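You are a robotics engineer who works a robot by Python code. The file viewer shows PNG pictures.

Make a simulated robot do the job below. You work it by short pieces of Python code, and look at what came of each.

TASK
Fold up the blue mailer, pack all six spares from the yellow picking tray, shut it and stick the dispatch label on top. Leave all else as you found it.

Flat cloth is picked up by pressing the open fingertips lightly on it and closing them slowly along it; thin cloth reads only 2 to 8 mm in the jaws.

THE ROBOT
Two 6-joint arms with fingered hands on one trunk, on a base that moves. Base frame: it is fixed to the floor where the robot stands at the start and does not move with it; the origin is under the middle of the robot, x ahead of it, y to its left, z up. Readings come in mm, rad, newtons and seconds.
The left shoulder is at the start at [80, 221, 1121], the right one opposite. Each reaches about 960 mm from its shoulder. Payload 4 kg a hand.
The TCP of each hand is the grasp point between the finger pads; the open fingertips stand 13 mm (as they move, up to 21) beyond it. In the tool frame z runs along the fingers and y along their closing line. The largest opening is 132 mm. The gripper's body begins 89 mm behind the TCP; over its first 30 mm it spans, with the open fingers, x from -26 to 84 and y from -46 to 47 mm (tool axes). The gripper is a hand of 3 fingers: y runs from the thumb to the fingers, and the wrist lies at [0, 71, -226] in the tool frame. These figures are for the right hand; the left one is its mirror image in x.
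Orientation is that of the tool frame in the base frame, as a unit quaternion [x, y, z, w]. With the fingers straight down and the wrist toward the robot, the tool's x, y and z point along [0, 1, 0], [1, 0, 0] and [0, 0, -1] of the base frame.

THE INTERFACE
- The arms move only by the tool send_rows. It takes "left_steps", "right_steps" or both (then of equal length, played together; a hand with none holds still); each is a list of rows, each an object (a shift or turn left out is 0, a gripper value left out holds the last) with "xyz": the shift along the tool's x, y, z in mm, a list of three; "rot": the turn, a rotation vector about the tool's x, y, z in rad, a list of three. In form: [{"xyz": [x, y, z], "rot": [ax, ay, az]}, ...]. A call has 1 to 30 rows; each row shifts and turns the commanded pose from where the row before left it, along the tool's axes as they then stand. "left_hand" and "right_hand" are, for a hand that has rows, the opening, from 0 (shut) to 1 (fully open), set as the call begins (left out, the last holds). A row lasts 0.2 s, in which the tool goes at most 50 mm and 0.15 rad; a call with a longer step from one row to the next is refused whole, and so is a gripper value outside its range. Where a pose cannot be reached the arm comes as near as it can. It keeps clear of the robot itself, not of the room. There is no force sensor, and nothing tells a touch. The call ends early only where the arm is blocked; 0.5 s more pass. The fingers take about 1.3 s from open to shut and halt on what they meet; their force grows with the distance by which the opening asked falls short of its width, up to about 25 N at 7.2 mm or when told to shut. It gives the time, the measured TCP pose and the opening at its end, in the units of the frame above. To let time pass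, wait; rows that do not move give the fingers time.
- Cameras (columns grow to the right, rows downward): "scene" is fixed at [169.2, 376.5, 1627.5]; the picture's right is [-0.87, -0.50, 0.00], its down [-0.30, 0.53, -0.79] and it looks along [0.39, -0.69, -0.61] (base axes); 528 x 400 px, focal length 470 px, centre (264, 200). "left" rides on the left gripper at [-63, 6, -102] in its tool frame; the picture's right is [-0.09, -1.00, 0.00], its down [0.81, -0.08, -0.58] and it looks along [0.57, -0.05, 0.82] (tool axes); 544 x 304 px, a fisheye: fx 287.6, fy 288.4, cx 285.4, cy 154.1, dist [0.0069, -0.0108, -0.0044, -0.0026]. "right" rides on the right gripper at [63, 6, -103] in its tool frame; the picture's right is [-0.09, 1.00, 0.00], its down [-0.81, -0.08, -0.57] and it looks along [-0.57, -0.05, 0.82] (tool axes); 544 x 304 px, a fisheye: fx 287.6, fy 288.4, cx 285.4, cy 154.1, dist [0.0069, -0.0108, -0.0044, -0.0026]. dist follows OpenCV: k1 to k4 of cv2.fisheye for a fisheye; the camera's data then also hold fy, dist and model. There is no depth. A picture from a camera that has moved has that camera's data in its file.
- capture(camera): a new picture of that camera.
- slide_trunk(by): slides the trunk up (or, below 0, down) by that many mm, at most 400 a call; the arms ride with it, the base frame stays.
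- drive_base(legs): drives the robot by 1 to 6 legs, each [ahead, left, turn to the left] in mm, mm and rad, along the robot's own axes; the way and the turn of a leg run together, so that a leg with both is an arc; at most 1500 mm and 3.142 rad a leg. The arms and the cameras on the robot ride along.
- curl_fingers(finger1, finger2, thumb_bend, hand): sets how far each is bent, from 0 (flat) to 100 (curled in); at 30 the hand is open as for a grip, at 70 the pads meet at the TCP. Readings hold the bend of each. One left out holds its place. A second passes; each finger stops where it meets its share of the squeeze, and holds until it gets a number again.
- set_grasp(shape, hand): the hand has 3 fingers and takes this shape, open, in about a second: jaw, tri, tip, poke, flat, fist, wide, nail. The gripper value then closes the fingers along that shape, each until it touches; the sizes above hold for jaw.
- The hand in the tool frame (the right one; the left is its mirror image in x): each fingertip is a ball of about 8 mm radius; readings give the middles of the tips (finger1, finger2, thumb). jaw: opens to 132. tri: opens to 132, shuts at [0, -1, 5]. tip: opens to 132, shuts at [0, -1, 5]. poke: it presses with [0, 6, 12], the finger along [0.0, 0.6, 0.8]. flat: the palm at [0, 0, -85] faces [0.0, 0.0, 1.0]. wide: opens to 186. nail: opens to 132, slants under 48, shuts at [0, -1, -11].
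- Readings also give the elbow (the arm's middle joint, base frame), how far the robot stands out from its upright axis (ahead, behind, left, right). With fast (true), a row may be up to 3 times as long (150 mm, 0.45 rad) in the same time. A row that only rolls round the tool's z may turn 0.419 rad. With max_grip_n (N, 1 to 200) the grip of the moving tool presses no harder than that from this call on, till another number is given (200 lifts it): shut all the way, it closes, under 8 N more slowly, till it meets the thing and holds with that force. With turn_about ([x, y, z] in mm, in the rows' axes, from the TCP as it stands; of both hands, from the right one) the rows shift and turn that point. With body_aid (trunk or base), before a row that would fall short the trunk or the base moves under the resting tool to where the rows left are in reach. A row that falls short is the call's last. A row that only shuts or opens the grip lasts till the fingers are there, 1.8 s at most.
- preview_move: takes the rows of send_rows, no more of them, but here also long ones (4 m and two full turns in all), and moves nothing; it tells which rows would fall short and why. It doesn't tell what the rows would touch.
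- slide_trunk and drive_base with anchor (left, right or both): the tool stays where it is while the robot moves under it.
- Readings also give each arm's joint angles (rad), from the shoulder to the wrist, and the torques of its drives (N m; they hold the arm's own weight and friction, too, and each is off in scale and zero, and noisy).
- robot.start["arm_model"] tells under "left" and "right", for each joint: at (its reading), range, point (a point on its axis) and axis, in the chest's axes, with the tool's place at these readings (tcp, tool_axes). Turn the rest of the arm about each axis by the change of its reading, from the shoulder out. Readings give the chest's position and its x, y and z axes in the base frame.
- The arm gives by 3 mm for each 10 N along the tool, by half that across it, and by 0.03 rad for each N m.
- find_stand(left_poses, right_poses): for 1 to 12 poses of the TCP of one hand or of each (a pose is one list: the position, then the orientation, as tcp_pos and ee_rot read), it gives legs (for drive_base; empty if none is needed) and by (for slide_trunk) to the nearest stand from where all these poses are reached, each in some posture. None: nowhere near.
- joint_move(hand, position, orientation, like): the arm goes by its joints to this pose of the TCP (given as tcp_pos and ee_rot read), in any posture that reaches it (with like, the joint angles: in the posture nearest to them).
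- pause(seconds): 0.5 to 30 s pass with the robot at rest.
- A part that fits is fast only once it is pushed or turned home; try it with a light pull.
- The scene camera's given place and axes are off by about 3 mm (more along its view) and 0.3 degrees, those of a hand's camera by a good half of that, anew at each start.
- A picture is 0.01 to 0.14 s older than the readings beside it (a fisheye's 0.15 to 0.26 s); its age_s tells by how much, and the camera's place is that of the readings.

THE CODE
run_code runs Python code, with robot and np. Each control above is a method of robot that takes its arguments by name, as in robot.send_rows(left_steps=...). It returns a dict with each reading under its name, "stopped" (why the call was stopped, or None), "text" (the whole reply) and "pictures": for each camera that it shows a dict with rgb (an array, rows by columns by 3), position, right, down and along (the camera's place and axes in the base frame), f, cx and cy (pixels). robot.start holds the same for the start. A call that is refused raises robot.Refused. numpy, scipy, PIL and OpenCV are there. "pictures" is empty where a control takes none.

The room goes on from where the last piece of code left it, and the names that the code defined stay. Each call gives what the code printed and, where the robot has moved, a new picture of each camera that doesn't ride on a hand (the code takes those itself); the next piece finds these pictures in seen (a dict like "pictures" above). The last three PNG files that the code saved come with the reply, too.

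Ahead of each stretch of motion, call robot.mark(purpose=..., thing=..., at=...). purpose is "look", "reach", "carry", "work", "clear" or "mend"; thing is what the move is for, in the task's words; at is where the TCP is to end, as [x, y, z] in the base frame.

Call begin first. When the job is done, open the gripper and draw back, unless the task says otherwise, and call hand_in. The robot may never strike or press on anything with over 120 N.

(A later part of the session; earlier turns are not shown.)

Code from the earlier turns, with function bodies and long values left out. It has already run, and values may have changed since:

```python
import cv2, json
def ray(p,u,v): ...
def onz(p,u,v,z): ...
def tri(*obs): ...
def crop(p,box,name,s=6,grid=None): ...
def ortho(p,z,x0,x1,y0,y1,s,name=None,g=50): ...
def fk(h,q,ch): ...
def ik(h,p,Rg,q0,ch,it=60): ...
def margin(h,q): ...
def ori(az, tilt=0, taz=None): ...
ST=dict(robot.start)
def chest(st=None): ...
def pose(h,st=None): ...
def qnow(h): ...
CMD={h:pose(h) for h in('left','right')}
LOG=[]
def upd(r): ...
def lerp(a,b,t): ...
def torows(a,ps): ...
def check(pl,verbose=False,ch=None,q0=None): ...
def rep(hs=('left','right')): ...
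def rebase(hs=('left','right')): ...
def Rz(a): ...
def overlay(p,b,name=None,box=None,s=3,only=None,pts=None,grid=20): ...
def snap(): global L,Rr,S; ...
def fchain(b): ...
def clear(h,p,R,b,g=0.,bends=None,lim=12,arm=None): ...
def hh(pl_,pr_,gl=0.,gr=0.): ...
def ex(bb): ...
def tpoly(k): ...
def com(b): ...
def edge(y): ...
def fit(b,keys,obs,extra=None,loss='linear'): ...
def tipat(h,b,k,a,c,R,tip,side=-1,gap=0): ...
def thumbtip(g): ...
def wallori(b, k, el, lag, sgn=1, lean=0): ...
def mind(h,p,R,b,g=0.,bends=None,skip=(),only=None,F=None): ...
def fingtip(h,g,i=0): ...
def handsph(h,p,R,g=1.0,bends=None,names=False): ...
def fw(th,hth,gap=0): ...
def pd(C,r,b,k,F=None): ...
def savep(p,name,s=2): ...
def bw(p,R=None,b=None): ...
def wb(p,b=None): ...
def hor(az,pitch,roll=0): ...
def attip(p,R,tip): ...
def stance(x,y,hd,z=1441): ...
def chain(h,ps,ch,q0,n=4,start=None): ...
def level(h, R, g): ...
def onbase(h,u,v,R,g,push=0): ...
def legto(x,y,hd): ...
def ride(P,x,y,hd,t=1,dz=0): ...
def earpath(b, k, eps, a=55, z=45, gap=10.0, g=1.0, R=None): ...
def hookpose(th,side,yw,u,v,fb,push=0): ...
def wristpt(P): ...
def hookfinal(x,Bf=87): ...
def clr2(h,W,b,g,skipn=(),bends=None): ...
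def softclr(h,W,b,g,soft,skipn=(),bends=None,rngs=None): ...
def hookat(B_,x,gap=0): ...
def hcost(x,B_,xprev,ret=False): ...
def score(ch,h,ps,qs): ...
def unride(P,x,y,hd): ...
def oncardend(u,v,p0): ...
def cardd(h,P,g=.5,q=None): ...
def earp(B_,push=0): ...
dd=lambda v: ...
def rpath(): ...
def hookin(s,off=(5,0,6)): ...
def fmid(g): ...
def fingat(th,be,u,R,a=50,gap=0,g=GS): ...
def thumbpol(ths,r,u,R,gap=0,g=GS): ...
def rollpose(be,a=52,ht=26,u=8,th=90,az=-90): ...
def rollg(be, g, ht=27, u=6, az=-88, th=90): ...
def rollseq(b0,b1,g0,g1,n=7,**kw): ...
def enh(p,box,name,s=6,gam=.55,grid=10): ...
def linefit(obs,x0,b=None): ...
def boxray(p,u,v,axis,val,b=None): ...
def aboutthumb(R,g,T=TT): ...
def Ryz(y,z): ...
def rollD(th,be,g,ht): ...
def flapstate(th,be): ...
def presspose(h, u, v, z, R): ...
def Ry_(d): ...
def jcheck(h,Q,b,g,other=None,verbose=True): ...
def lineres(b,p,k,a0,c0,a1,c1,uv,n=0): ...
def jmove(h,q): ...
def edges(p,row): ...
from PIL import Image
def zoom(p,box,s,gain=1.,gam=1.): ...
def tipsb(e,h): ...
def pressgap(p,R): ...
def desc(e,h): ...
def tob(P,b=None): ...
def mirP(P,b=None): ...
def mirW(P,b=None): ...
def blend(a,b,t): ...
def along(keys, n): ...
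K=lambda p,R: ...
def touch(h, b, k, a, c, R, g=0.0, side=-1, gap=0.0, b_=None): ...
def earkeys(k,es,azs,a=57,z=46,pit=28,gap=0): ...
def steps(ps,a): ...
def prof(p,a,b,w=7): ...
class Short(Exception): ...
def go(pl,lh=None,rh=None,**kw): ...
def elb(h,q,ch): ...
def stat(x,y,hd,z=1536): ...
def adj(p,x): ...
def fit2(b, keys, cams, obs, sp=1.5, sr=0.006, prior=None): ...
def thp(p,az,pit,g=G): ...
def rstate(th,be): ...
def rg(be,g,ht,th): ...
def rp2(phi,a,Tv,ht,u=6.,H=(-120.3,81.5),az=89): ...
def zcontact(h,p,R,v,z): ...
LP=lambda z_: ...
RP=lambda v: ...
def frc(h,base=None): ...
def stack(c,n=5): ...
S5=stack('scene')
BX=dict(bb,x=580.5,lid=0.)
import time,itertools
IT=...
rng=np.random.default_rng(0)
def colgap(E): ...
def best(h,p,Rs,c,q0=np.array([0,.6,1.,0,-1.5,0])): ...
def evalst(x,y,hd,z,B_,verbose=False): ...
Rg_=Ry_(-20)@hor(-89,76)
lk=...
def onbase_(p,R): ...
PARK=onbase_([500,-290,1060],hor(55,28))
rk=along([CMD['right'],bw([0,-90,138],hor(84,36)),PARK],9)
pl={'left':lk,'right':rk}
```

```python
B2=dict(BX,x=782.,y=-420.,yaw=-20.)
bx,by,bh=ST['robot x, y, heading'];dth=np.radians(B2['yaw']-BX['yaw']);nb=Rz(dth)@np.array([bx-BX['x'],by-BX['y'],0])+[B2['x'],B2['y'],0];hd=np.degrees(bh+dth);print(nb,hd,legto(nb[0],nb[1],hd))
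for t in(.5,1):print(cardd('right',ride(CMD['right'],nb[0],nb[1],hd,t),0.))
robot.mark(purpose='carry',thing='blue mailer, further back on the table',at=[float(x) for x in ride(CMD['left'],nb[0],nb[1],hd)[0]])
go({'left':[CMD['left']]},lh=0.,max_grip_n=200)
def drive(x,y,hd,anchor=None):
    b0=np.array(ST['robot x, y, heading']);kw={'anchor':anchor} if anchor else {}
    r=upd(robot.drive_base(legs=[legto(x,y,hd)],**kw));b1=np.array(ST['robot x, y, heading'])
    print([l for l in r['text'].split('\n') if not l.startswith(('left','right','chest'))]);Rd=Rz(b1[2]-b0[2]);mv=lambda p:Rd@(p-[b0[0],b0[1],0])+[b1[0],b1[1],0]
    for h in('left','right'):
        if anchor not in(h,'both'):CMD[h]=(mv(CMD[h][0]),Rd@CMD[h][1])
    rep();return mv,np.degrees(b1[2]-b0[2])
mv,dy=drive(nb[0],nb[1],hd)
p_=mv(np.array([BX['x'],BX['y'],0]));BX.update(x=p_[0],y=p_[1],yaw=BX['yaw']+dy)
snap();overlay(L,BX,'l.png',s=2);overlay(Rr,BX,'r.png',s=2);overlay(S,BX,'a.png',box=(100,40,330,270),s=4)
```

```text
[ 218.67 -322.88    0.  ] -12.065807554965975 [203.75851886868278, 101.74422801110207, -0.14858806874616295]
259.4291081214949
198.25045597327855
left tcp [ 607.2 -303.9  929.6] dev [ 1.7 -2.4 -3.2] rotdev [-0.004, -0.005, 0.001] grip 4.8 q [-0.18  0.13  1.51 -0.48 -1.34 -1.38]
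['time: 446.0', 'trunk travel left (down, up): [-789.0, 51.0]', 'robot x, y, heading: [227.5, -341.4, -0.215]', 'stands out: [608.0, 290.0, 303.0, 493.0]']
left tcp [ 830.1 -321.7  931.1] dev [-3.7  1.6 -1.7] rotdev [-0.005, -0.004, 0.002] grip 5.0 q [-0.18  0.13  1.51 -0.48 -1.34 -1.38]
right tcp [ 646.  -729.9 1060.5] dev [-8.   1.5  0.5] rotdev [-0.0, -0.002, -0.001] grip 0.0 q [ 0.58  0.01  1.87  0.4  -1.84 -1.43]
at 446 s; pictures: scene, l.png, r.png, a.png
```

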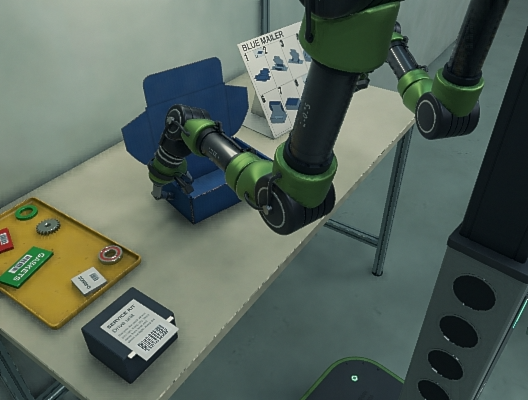

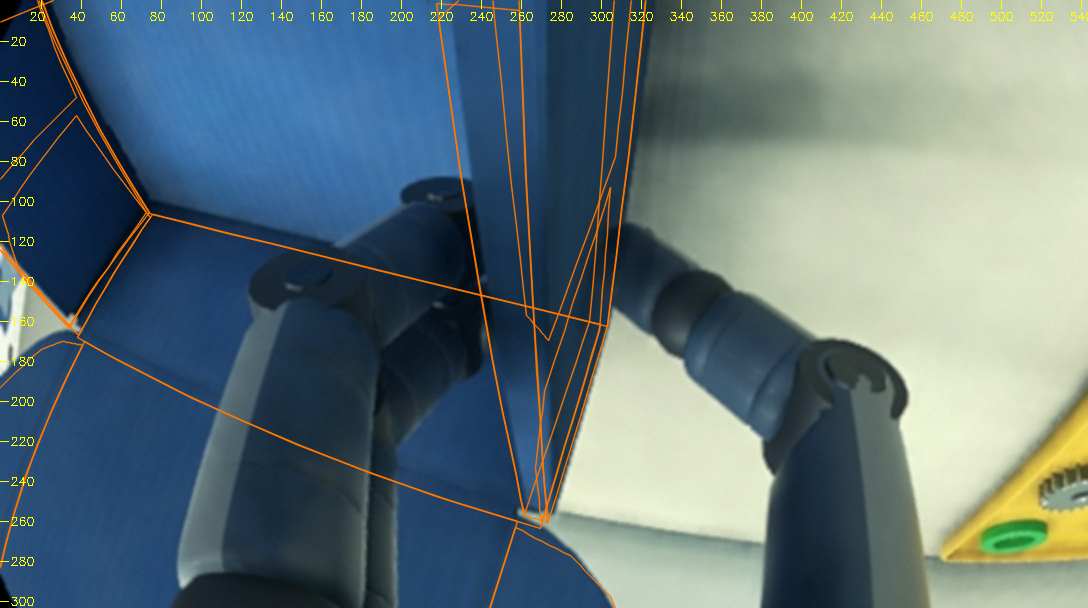

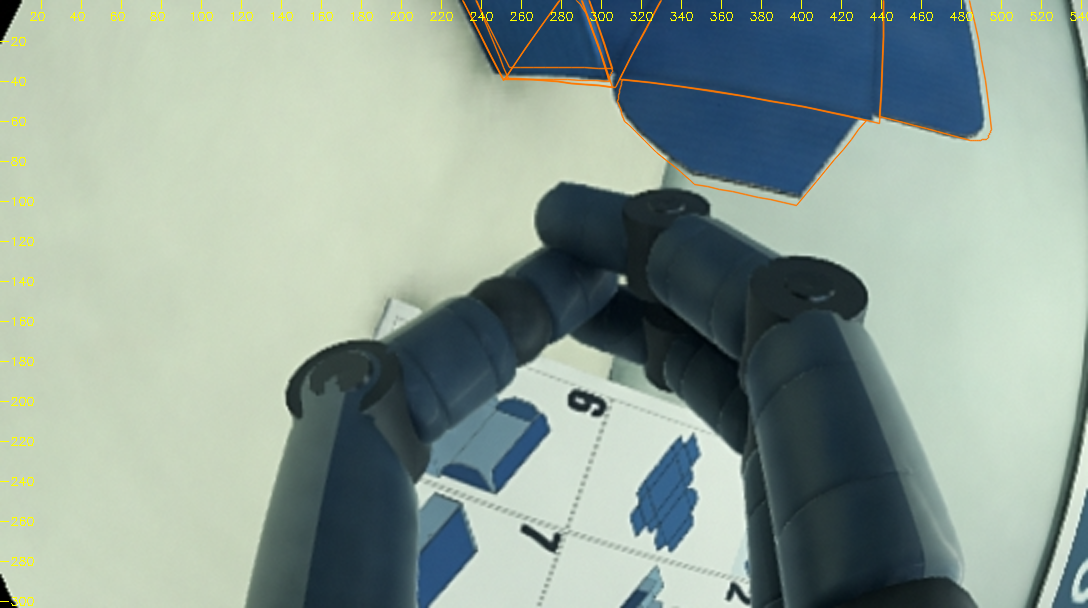

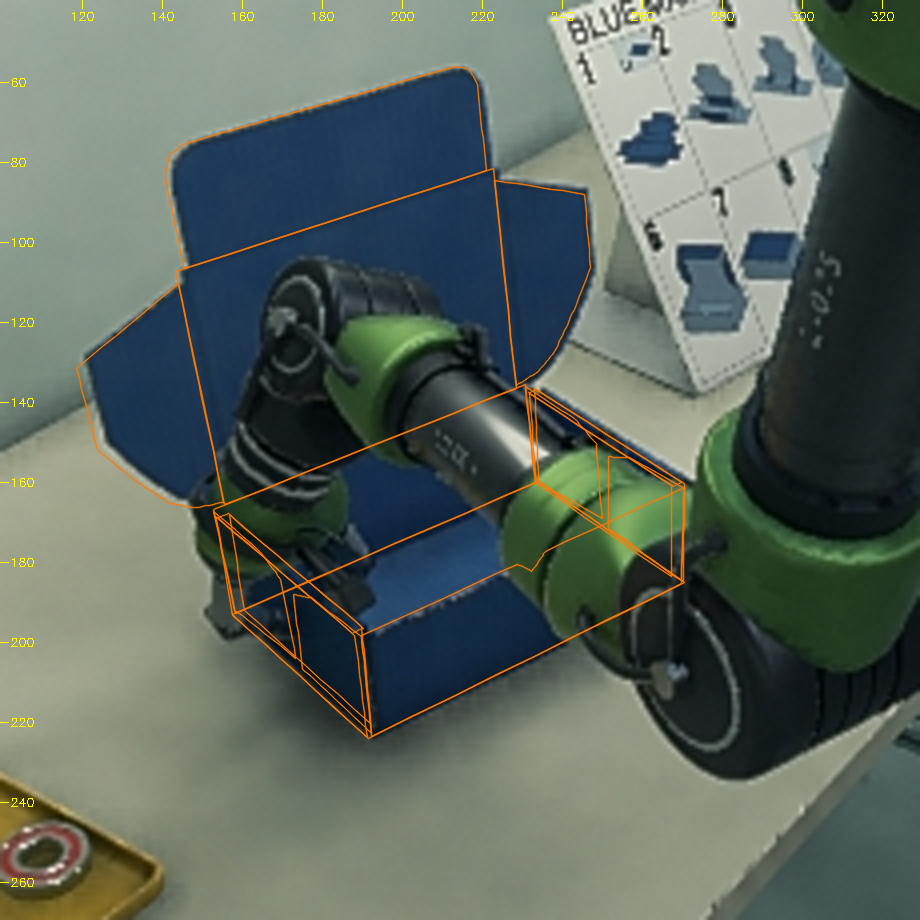

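```python
obs=[(0,'base',81,-119,1.2,74,99),(0,'OL',78.7,-81.5,-1.2,277,256),(0,'OL',0,-81.5,-1.2,311,158),(0,'B',79.5,-118,0,37,162),(1,'DR',73,122,0,398.5,98),(1,'DR',73,68,0,347,87),(1,'lid',160,-116.5,0,438,59),(1,'OR',0,81.5,-1.2,246,37),(2,'OL',0,81.5,-1.2,192,223.7),(2,'DL',73,-122,0,121,130),(2,'DR',73,122,0,246.5,87)]
bb,cs=fit2(BX,['x','y','yaw','lid'],[L,Rr,S],obs);BX=bb
rebase(['right']);CMD['left']=(pose('left')[0]+[0,0,1.5],CMD['left'][1])
pL,RL=tob(CMD['left'])
PO=(np.array([815.,-38,1000]),ori(-105,8,0))
lk=[bw(pL,RL),bw(pL+[-8,0,30],RL),bw(pL+[-14,4,62],RL)]+along([bw(pL+[-14,4,62],RL),bw([-30,190,122],Ry_(-15)@hor(-86,80)),PO],7)
check({'left':lk});print(steps(lk,CMD['left']),[clear('left',*P,BX,.55,lim=15) for P in lk[1:]])
robot.mark(purpose='reach',thing='O-rings box',at=[float(x) for x in PO[0]])
go({'left':lk},lh=.55);snap();L5=stack('left');crop(L5,(0,0,544,304),'l.png',s=3,grid=20)
```

```text
{'x': 783.9, 'y': -436.4, 'yaw': -21.1, 'lid': -1.9} res [0.9 1.9 3.9 0.5 1.  1.5 0.8 2.2 0.2 1.5 1.3] cam [[0.205, -0.663, 1.0, -0.004, -0.001, 0.002], [-0.187, 0.33, -0.548, 0.007, 0.002, 0.002], [-0.017, 0.288, -0.046, 0.004, 0.0, 0.001]]
left rows 10 margin 0.42 err 0.0 jump 0.11 |q6|min 1.34 elbow zmin 1167 q [ 0.29  0.1   1.73 -0.65 -1.46 -1.91]
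(np.float64(39.5), np.float64(0.071)) [[], [], [], [], [], [], [], [], []]
left tcp [815.6 -37.  996.6] dev [ 0.6  1.  -3.4] rotdev [-0.005, -0.003, -0.002] grip 72.0 q [ 0.3   0.09  1.74 -0.64 -1.45 -1.91]
at 450 s; pictures: scene, l.png
```

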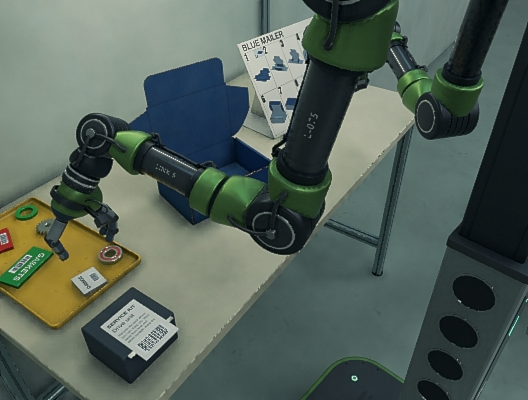

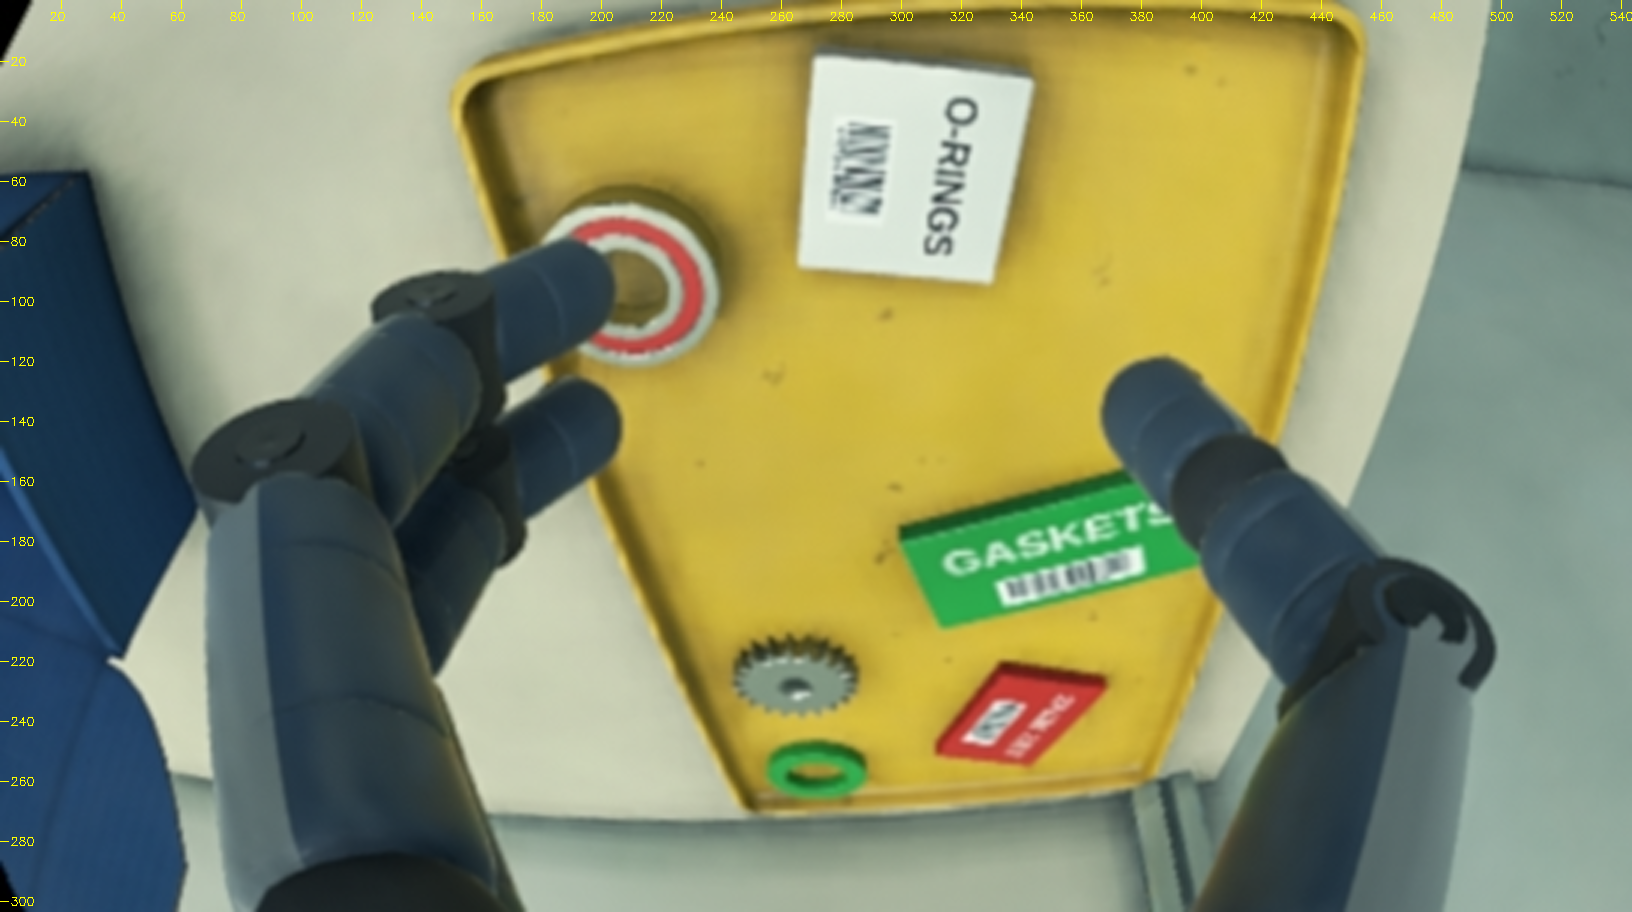

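```python
sc=lambda X,Y:(X/7-.5,185+Y/7-.5);lc=lambda X,Y:(X/3-.5,Y/3-.5)
M=dict(oA=((814,55),(750,675)),oB=((1033,78),(592,765)),oC=((991,283),(497,662)),oD=((797,266),(652,573)),bear=((627,284),(772,482)),gear=((795,685),(340,279)),ring=((817,771),(185,187)),gNR=((900,540),(374,470)),gFR=((941,628),(237,428)),rNR=((1000,671),(96,428)),rFR=((936,747),(50,300)),
 spot1=((885,315),(551,604)),spot2=((773,376),(605,514)),spot3=((895,487),(415,512)),spot4=((701,463),(614,420)),spot5=((948,660),(168,410)),spot6=((1100,272),(393,743)))
for k,(a,b_) in M.items():
    X,e=tri((L5,*lc(*a)),(S5,*sc(*b_)));print(k,X.round(1),e)
ortho(L5,885,760,1220,-200,140,2.5,'b.png')
```

```text
oA [790.6 -43.9 896.8] [1.9, 1.9]
oB [803.    4.8 898.8] [1.3, 1.3]
oC [856.5  -9.5 900.2] [0.8, 0.8]
oD [841.6 -57.2 902.7] [1.0, 1.0]
bear [ 835.4 -100.8  906.4] [2.3, 2.3]
gear [1028.4 -100.1  905.2] [3.3, 3.3]
ring [1130.5 -113.7  893.5] [4.2, 4.2]
gNR [947.8 -45.3 903.9] [1.1, 1.1]
gFR [1003.3  -37.4  901.7] [1.7, 1.7]
rNR [1046.9  -16.7  897.2] [2.5, 2.5]
rFR [1119.1  -51.2  892.6] [4.0, 4.0]
spot1 [866.4 -38.  893.7] [0.4, 0.4]
spot2 [877.8 -71.6 897.9] [0.6, 0.6]
spot3 [931.8 -44.3 894.8] [0.6, 0.6]
spot4 [895.8 -96.4 909.7] [0.4, 0.4]
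spot5 [1041.5  -37.5  891.5] [2.0, 2.0]
spot6 [865.8  22.7 889.7] [0.8, 0.8]
at 450 s; pictures: b.png
```

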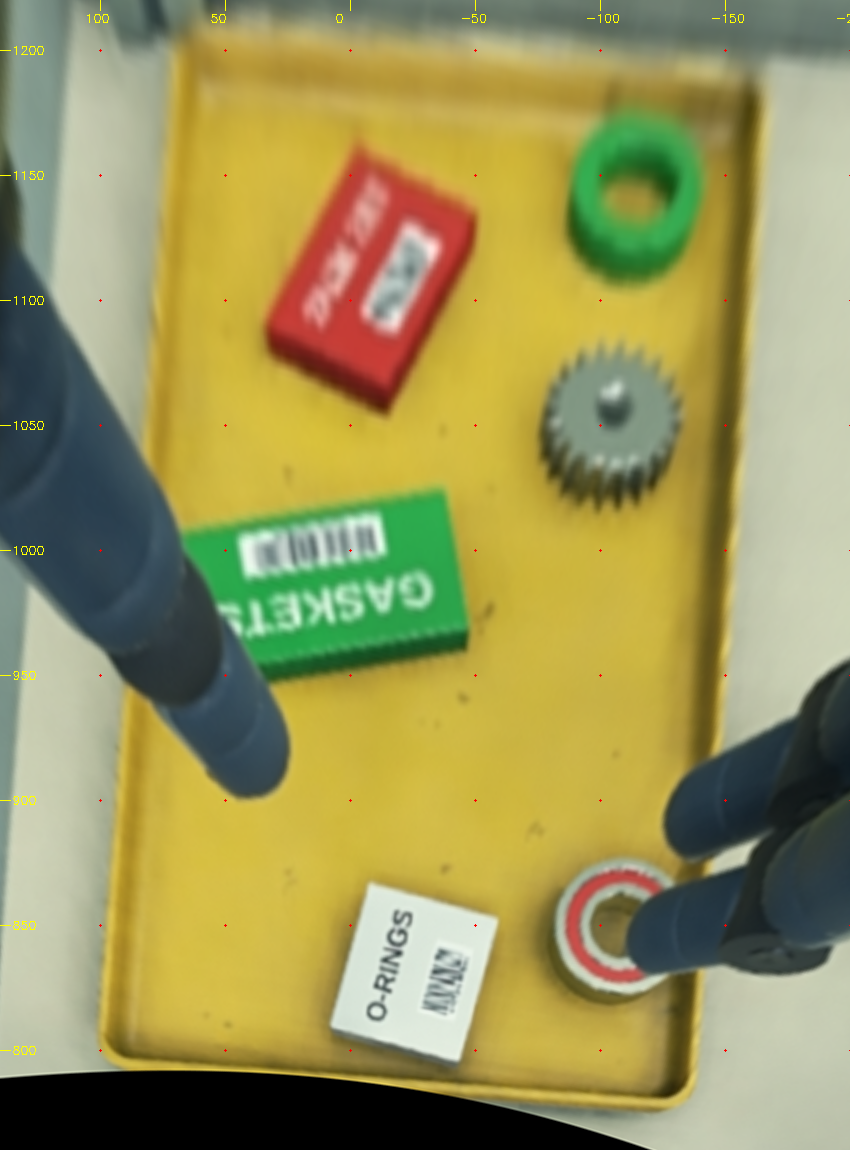

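```python
import inspect
snap()
Image.fromarray(S['rgb']).resize((1056,800),Image.BICUBIC).save('s.png')
Image.fromarray(L['rgb']).resize((1088,608),Image.BICUBIC).save('l.png')
Image.fromarray(Rr['rgb']).resize((1088,608),Image.BICUBIC).save('r.png')
print(ST['text'] if 'text' in ST else ST.keys())
```

```text
time: 0.0
left_tcp_pos: [728.9, 220.7, 590.3]
left_ee_rot: [0.685, 0.686, 0.175, 0.174]
left_grip_width: 131.9
left_shape: jaw
left_bend: [30.0, 30.0, 30.0]
left_fingertips: [[-12.0, 73.6, 5.0], [11.3, 74.3, 4.4], [-0.1, -74.7, 4.3]]
left_joint angles: [0.0, 0.644, 0.0, 0.981, 0.0, -1.82, 0.0]
left_joint torques: [0.54, 19.35, 0.55, 7.72, -0.02, -0.04, -0.11]
left_elbow: [336.4, 221.9, 846.5]
right_tcp_pos: [247.2, -233.4, 1182.4]
right_ee_rot: [0.707, 0.707, -0.001, -0.001]
right_grip_width: 131.8
right_shape: jaw
right_bend: [30.0, 30.0, 30.0]
right_fingertips: [[12.1, 73.7, 5.1], [-12.2, 73.5, 5.8], [-0.6, -74.7, 4.4]]
right_joint angles: [0.056, 1.403, 0.0, 2.276, 0.038, 1.909, -0.031]
right_joint torques: [-2.65, 16.93, -0.63, -4.07, -0.02, -0.19, -0.04]
right_elbow: [458.2, -240.3, 1098.1]
trunk travel left (down, up): [-373.0, 467.0]
robot x, y, heading: [-0.9, -0.3, -0.0]
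stands out: [807.0, 290.0, 292.0, 297.0]
chest position: [3.1, -0.5, 1120.9]
chest axes: [[1.0, 0.0, -0.0033], [0.0, 1.0, 0.0001], [0.0033, -0.0001, 1.0]]
at 450 s; pictures: s.png, l.png, r.png
```

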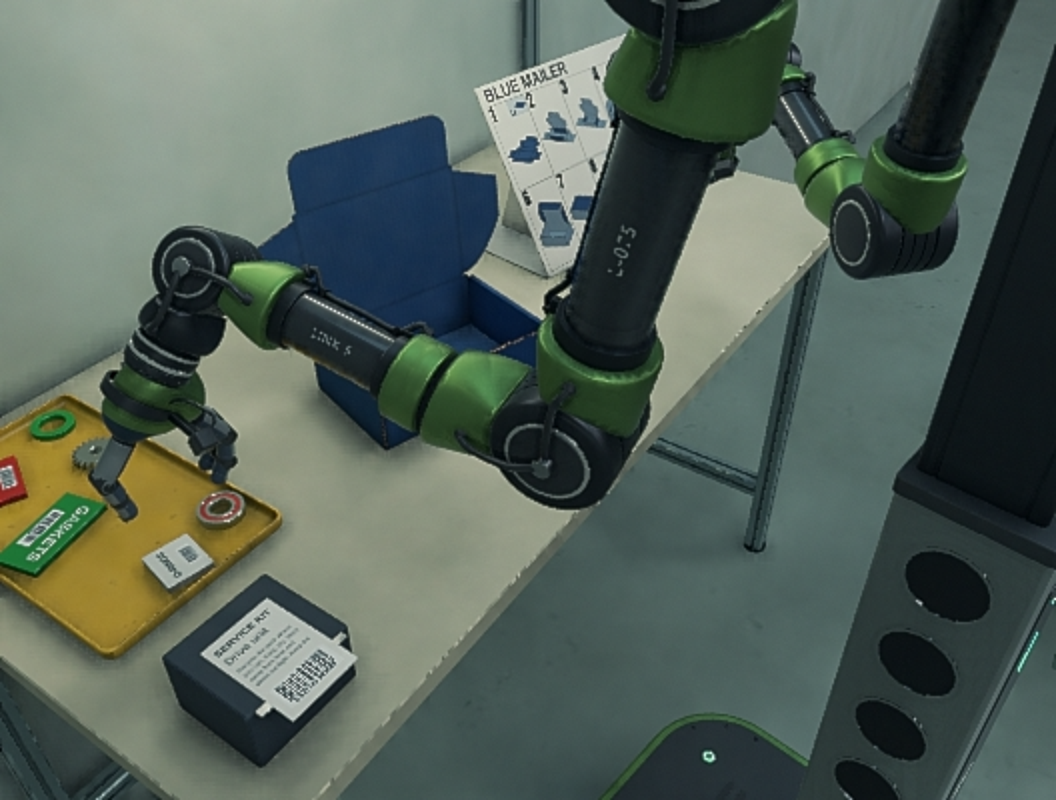

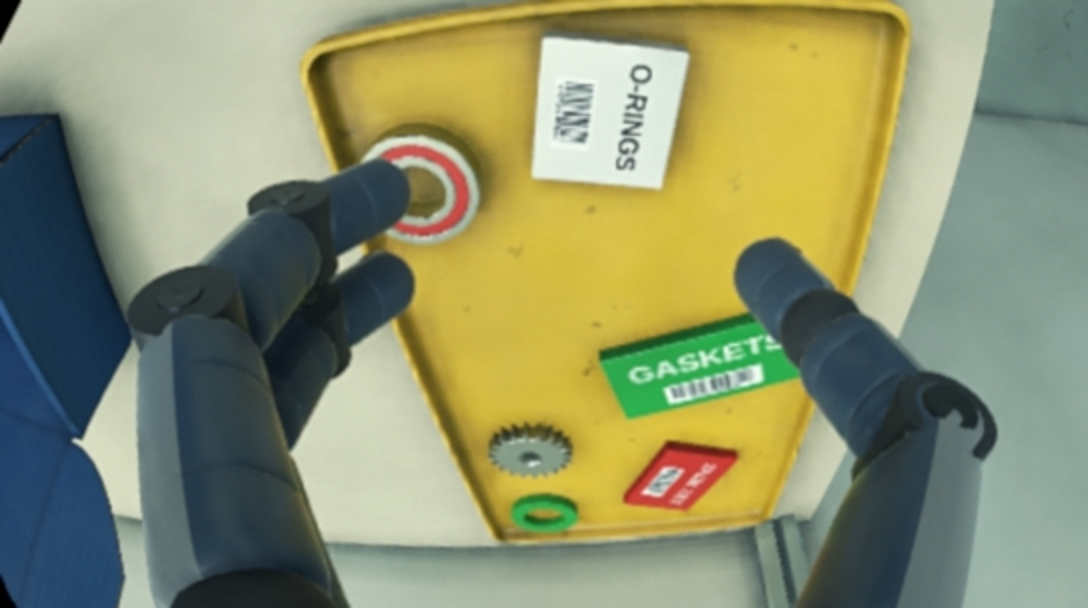

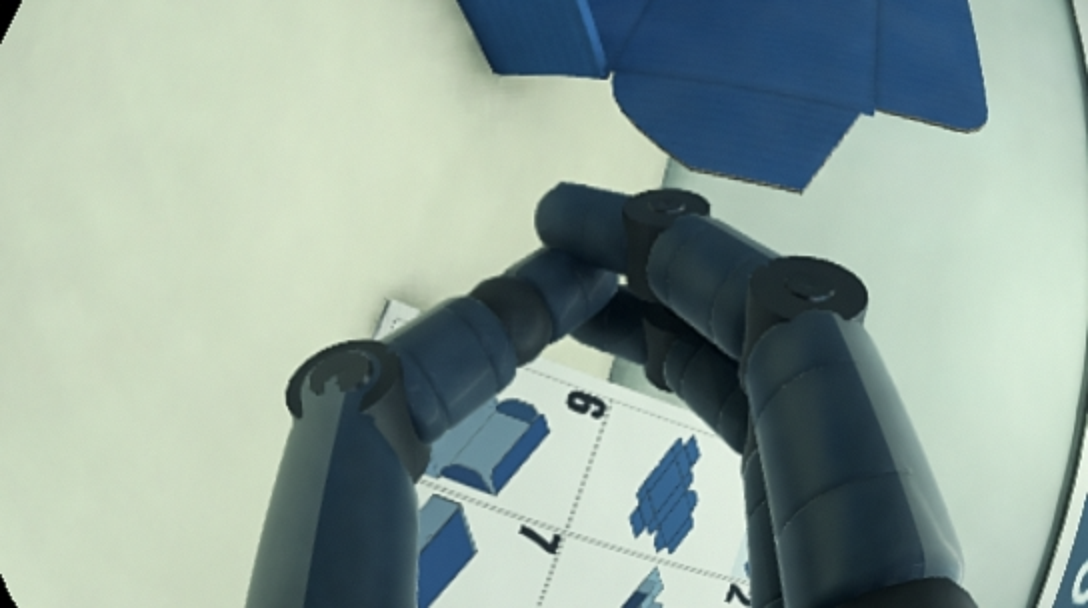

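```python
for g in np.arange(0,1.01,.1): print(round(g,1),np.round(thumbtip(g),1),np.round(fchain(70-40*g),1).tolist())
print(ST['left_fingertips'],ST['left_grip_width'])
for u,v in [(271.3,16.5),(344.3,26),(330.5,94),(265.8,88.5)]:
    print([np.round(onz(L,u,v,z),1) for z in (895,900)])
ims=[ortho(L,899,770,900,-150,30,4,g=20),ortho(S,899,770,900,-150,30,4,g=20)]
Image.fromarray(np.vstack(ims)).save('o.png')
```

```text
0.0 [ 0. -8.  5.] [[39.0, -44.0], [22.0, -13.0], [8.0, 5.0]]
0.1 [  0.  -14.7   5. ] [[42.3, -45.0], [28.3, -13.0], [14.7, 5.0]]
0.2 [  0.  -21.3   5. ] [[45.7, -46.0], [34.7, -13.0], [21.3, 5.0]]
0.3 [  0. -28.   5.] [[49.0, -47.0], [41.0, -13.0], [28.0, 5.0]]
0.4 [  0.  -34.3   5. ] [[51.0, -48.3], [46.3, -14.3], [34.3, 5.0]]
0.5 [  0.  -40.7   5. ] [[53.0, -49.7], [51.7, -15.7], [40.7, 5.0]]
0.6 [  0. -47.   5.] [[55.0, -51.0], [57.0, -17.0], [47.0, 5.0]]
0.7 [  0.  -53.8   5. ] [[55.0, -51.0], [59.8, -17.2], [53.8, 5.0]]
0.8 [  0.  -60.5   5. ] [[55.0, -51.0], [62.5, -17.5], [60.5, 5.0]]
0.9 [  0.  -67.2   5. ] [[55.0, -51.0], [65.2, -17.8], [67.2, 5.0]]
1.0 [  0. -74.   5.] [[55.0, -51.0], [68.0, -18.0], [74.0, 5.0]]
[[-12.1, 44.1, 5.3], [11.8, 44.0, 5.3], [-0.4, -44.4, 4.4]] 72.0
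[array([791.4, -42.1, 895. ]), array([790.1, -41.7, 900. ])]
[array([805.9,   6.6, 895. ]), array([804.1,   5.7, 900. ])]
[array([860.9,  -8.1, 895. ]), array([857.7,  -8.6, 900. ])]
[array([847.2, -57.4, 895. ]), array([844.4, -56.6, 900. ])]
at 450 s; pictures: o.png
```

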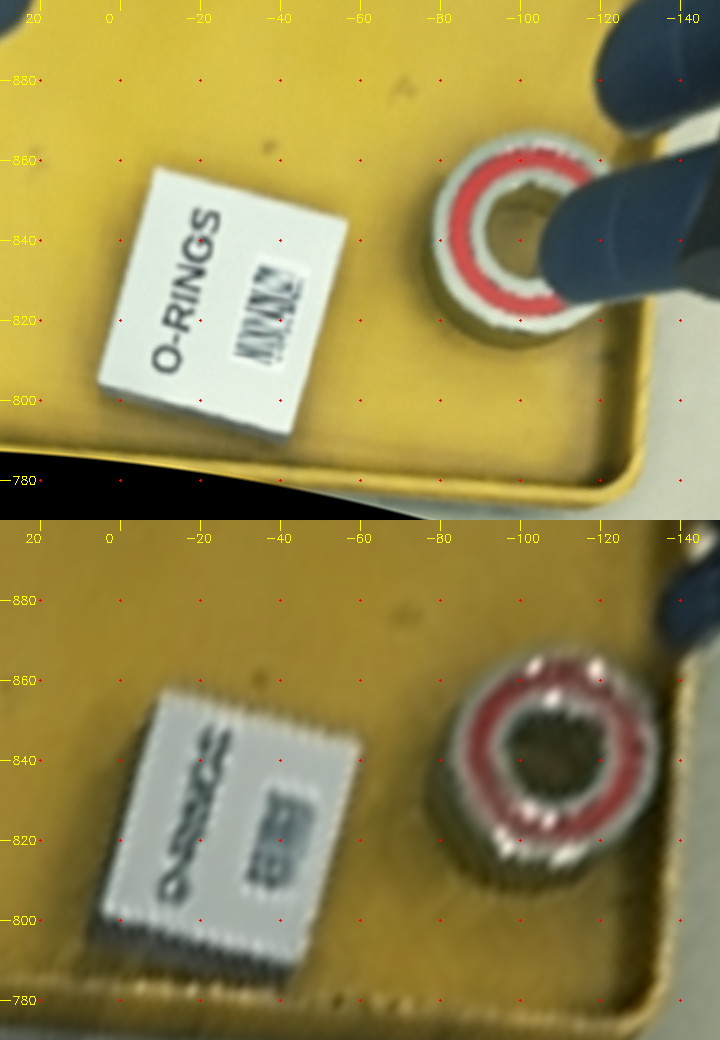

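```python
Ro=ori(-106.5)
pl={'left':along([CMD['left'],(np.array([822,-28,950.]),Ro),(np.array([823.5,-26,925.]),Ro)],3)+[(np.array([823.5,-26,910.]),Ro),(np.array([823.5,-26,902.5]),Ro)]}
print(steps(pl['left'],CMD['left']));check(pl)
robot.mark(purpose='reach',thing='O-rings',at=[823.5,-26,901])
go(pl)
snap();Image.fromarray(np.vstack([zoom(L,(0,0,544,304),2),cv2.resize(zoom(S,(0,200,181,330),6),(1088,780))])).save('l.png')
```

```text
(np.float64(25.5), np.float64(0.07))
left rows 5 margin 0.57 err 0.0 jump 0.13 |q6|min 1.30 elbow zmin 1172 q [ 0.32  0.2   1.33 -0.67 -1.3  -1.85]
left tcp [821.9 -25.9 900.7] dev [-1.6  0.1 -1.8] rotdev [-0.01, -0.003, -0.001] grip 72.0 q [ 0.32  0.19  1.35 -0.65 -1.3  -1.86]
at 451 s; pictures: scene, l.png
```

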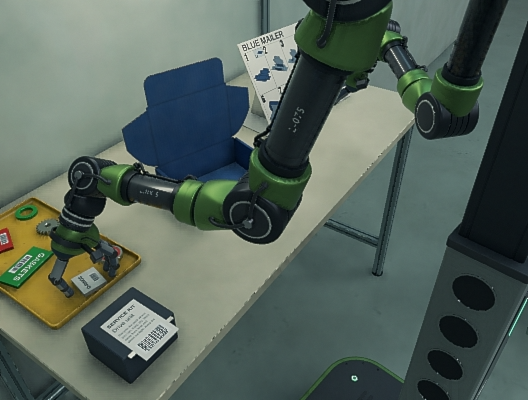

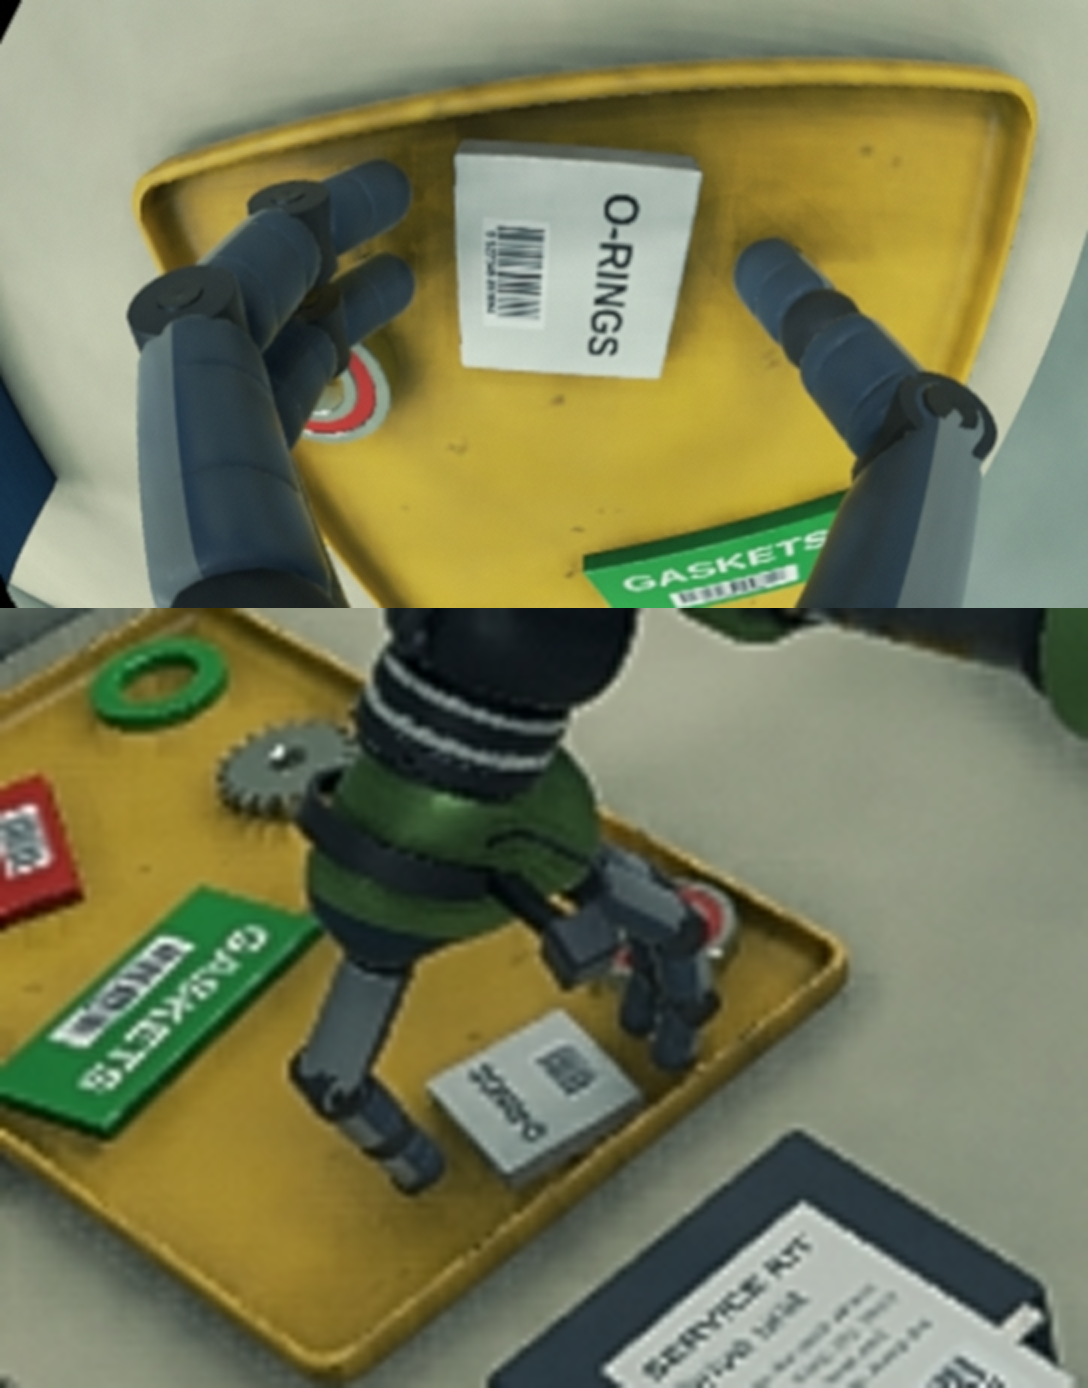

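```python
def RB(az,tilt=0,taz=None,b=None): return Rz(np.radians((b or BX)['yaw']))@ori(az,tilt,taz)
def spline(keys,n,ease=False):
    # smooth path through corner-rounded keys (Chaikin), evenly spread
    ks=list(keys)
    for it in range(2):
        o=[ks[0]]
        for i in range(len(ks)-1):
            if i>0:o.append(lerp(ks[i],ks[i+1],.25))
            if i<len(ks)-2:o.append(lerp(ks[i],ks[i+1],.75))
        o.append(ks[-1]);ks=o
    return along(ks,n)
def auto(keys,st=45,rs=.14,sm=True):
    for n in range(1,200):
        ps=(spline if sm else along)(keys,n);a,b_=steps(ps,keys[0])
        if a<=st and b_<=rs:return ps
def hold(h,n=1): return {h:[CMD[h]]*n}
def sweep(h,ps,b,g,lim=10,item=None):
    q=qnow(h)
    for i,(p,R) in enumerate(ps):
        q,e=ik(h,p,R,q,chest());c=clear(h,p,R,b,g,lim=lim,arm=q)
        if c or e>1:print(i,wb(p).round(),c,round(e,1))
k=[CMD['left'],(np.array([823,-32,1005.]),Ro),(bw([-20,190,125]),RB(-88,4,0)),(bw([25,-45,125]),RB(-90,4,0)),(bw([30,-48,60]),RB(-90,4,0))]
ps=auto(k);check({'left':ps});sweep('left',ps+[(bw([32,-48,18]),RB(-90,4,0))],BX,.5)
print([wb(p).round().tolist() for p,R in ps])
```

```text
left rows 13 margin 0.15 err 0.1 jump 0.21 |q6|min 1.41 elbow zmin 1177 q [-0.58  0.6   0.85 -0.66 -1.69 -1.11]
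12 [ 30. -48.  60.] ['SR:f1m 9o', 'IR:f1m 9o'] 0.1
13 [ 32. -48.  18.] ['base:f1tip 3i', 'SR:f2p 9i', 'IR:f2p 6o', 'table:f1tip 5'] 0.0
[[-110.0, 395.0, 65.0], [-103.0, 378.0, 104.0], [-86.0, 340.0, 119.0], [-68.0, 299.0, 123.0], [-51.0, 258.0, 124.0], [-35.0, 216.0, 124.0], [-22.0, 173.0, 125.0], [-10.0, 129.0, 125.0], [-0.0, 86.0, 125.0], [8.0, 42.0, 125.0], [17.0, -2.0, 121.0], [26.0, -41.0, 102.0], [30.0, -48.0, 60.0]]
at 451 s; pictures: none, as the robot has not moved
```

```python
robot.mark(purpose='reach',thing='O-rings',at=[823.5,-26,901])
go(hold('left'),lh=0,max_grip_n=10)
w=ST['left_grip_width']
if 44<w<54:
    fin=(bw([32,-47,20]),RB(-90,4,0))
    k=[CMD['left'],(np.array([823,-32,1005.]),Ro),(bw([-20,190,125]),RB(-88,4,0)),(bw([25,-42,125]),RB(-90,4,0)),(bw([30,-46,55]),RB(-90,4,0))]
    ps=[(CMD['left'][0]+[0,0,12],Ro)];ps+=auto([ps[0]]+k[1:])+[(bw([31,-47,32]),fin[1]),fin]
    robot.mark(purpose='carry',thing='O-rings',at=fin[0].round().tolist())
    go({'left':ps})
snap();Image.fromarray(zoom(L,(0,0,544,304),2)).save('l.png');print(wb(pose('left')[0]))
```

```text
left tcp [821.6 -26.  900.6] dev [-1.9  0.  -1.9] rotdev [-0.01, -0.003, -0.001] grip 47.8 q [ 0.32  0.19  1.35 -0.65 -1.3  -1.86]
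left tcp [ 797.7 -492.   901.4] dev [ 0.9 -0.3 -1.4] rotdev [-0.004, -0.003, 0.006] grip 0.0 q [-0.58  0.66  0.62 -0.65 -1.56 -1.01]
[ 32.92 -46.92  18.6 ]
at 457 s; pictures: scene, l.png
```

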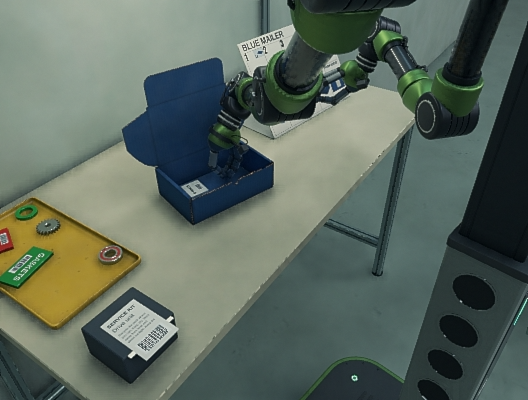

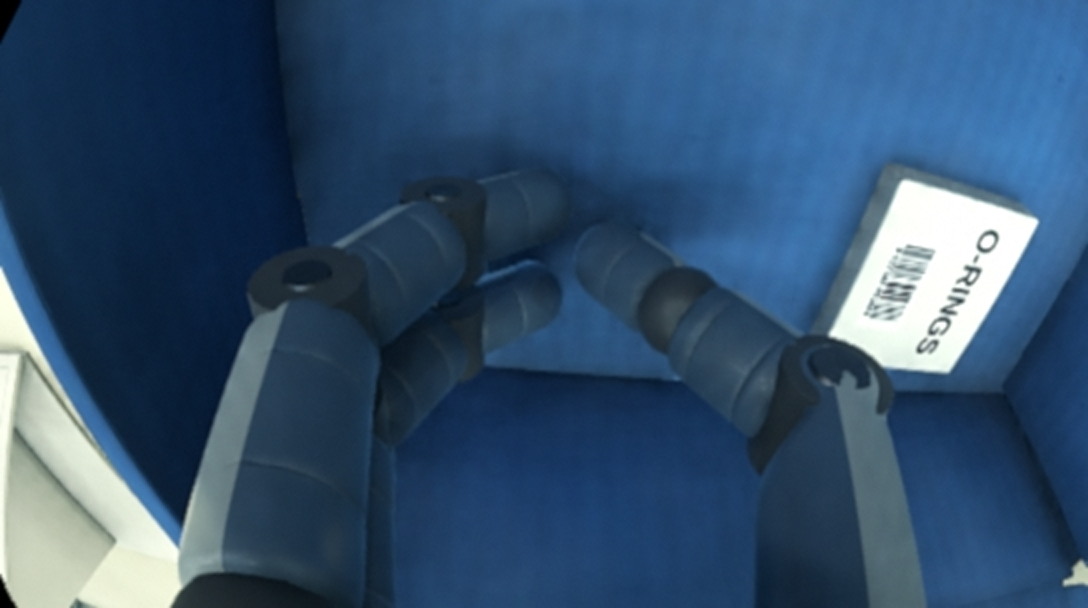

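```python
crop(L,(390,60,544,210),'a.png',6,10)
crop(S,(150,140,290,240),'b.png',8,10)
print(LOG[-1]['left_bend'],LOG[-2]['left_bend'],LOG[-2]['left_fingertips'])
```

```text
[71.0, 71.0, 70.0] [56.0, 56.0, 55.0] [[-12.2, 31.8, 5.2], [11.9, 31.6, 4.9], [0.5, -31.4, 2.3]]
at 457 s; pictures: a.png, b.png
```

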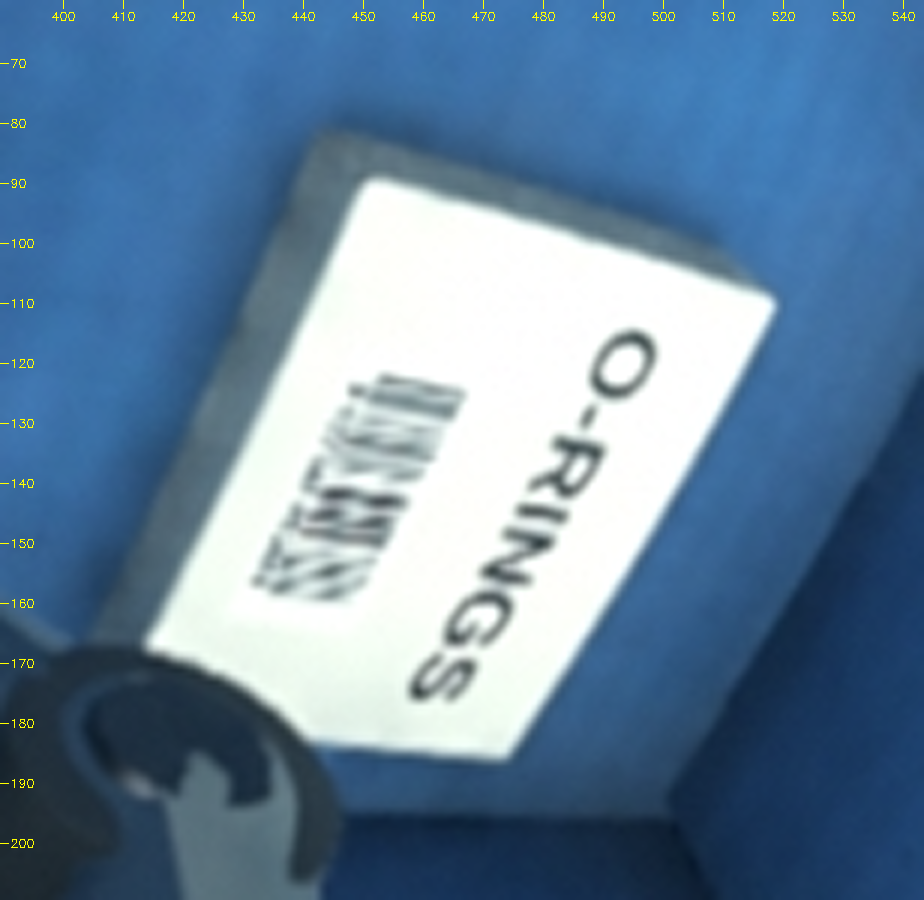

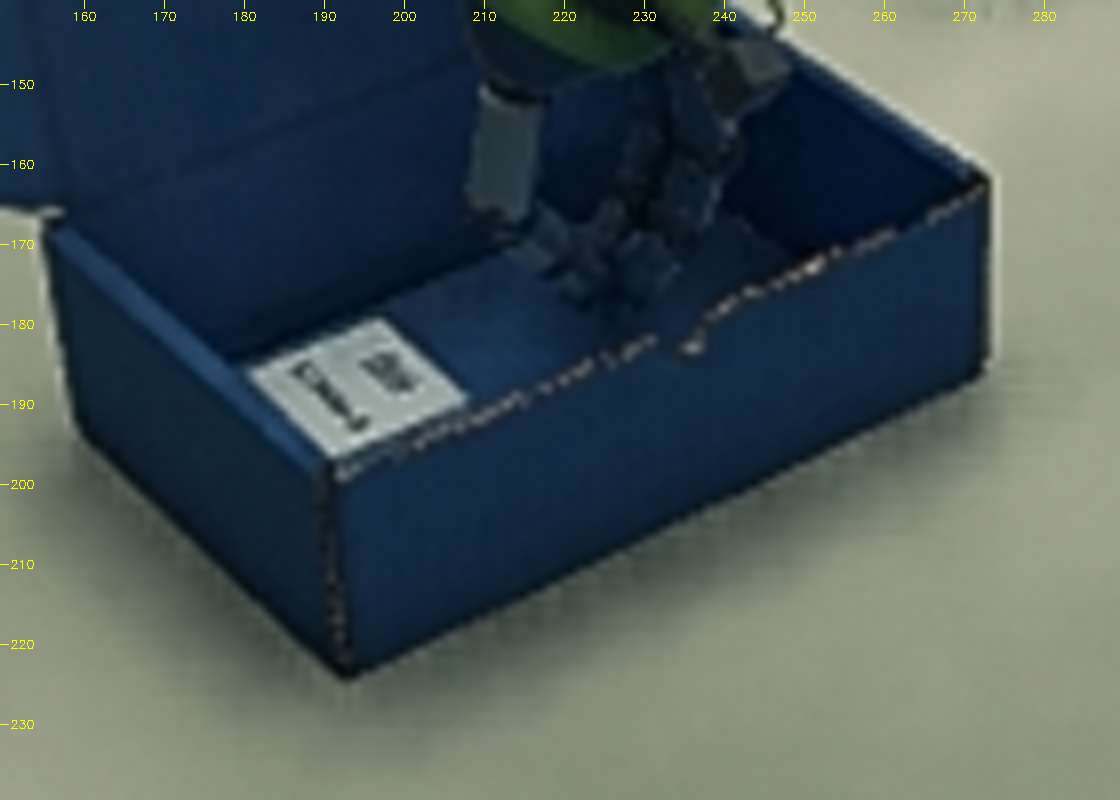

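```python
b1=onz(L,443,80,884);print('bottom corner',wb(b1))
o,d=ray(L,450.5,88.5);t=((b1-o)[:2]@d[:2])/(d[:2]@d[:2]);X=o+t*d;print('top',wb(X),X[2]-884)
b2=onz(L,509,100,884);o,d=ray(L,519,109.5);t=((b2-o)[:2]@d[:2])/(d[:2]@d[:2]);X2=o+t*d;print('top2',wb(b2),wb(X2),X2[2]-884)
for z in(892,894,896,899):
    P=[onz(L,u,v,z) for u,v in[(450.5,88.5),(519,109.5),(474.5,186.5)]];print(z,[wb(p).round(1) for p in P],np.linalg.norm(P[0]-P[1]),np.linalg.norm(P[2]-P[1]))
print('floor corner',wb(onz(L,500.5,195.5,884)))
print(tri((L,450.5,88.5),(S,208,189)),tri((L,474.5,186.5),(S,180,185.5)))
overlay(S,BX,'b.png',(110,40,290,240),5)
```

```text
bottom corner [ 3.6  23.31  1.2 ]
top [ 3.81 23.2   9.66] 8.462878679312553
top2 [ 5.21 72.36  1.2 ] [ 5.09 72.4  11.28] 10.08273226393976
892 [array([ 4. , 23.5,  9.2]), array([ 5.9, 74.9,  9.2]), array([63.5, 73.9,  9.2])] 51.418430842778676 57.54254048251742
894 [array([ 3.2, 22.1, 11.2]), array([ 5.1, 72.5, 11.2]), array([61.6, 71.5, 11.2])] 50.45913175989103 56.46898562276893
896 [array([ 2.5, 20.6, 13.2]), array([ 4.3, 70.1, 13.2]), array([59.7, 69.1, 13.2])] 49.49983267700334 55.395430763020435
899 [array([ 1.3, 18.4, 16.2]), array([ 3.1, 66.5, 16.2]), array([56.9, 65.5, 16.2])] 48.06088405267185 53.78509847339774
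floor corner [ 79.13 117.64   1.2 ]
(array([ 794.16, -417.74,  895.76]), [0.3, 0.3]) (array([ 866.84, -392.67,  895.74]), [1.2, 1.2])
at 457 s; pictures: b.png
```

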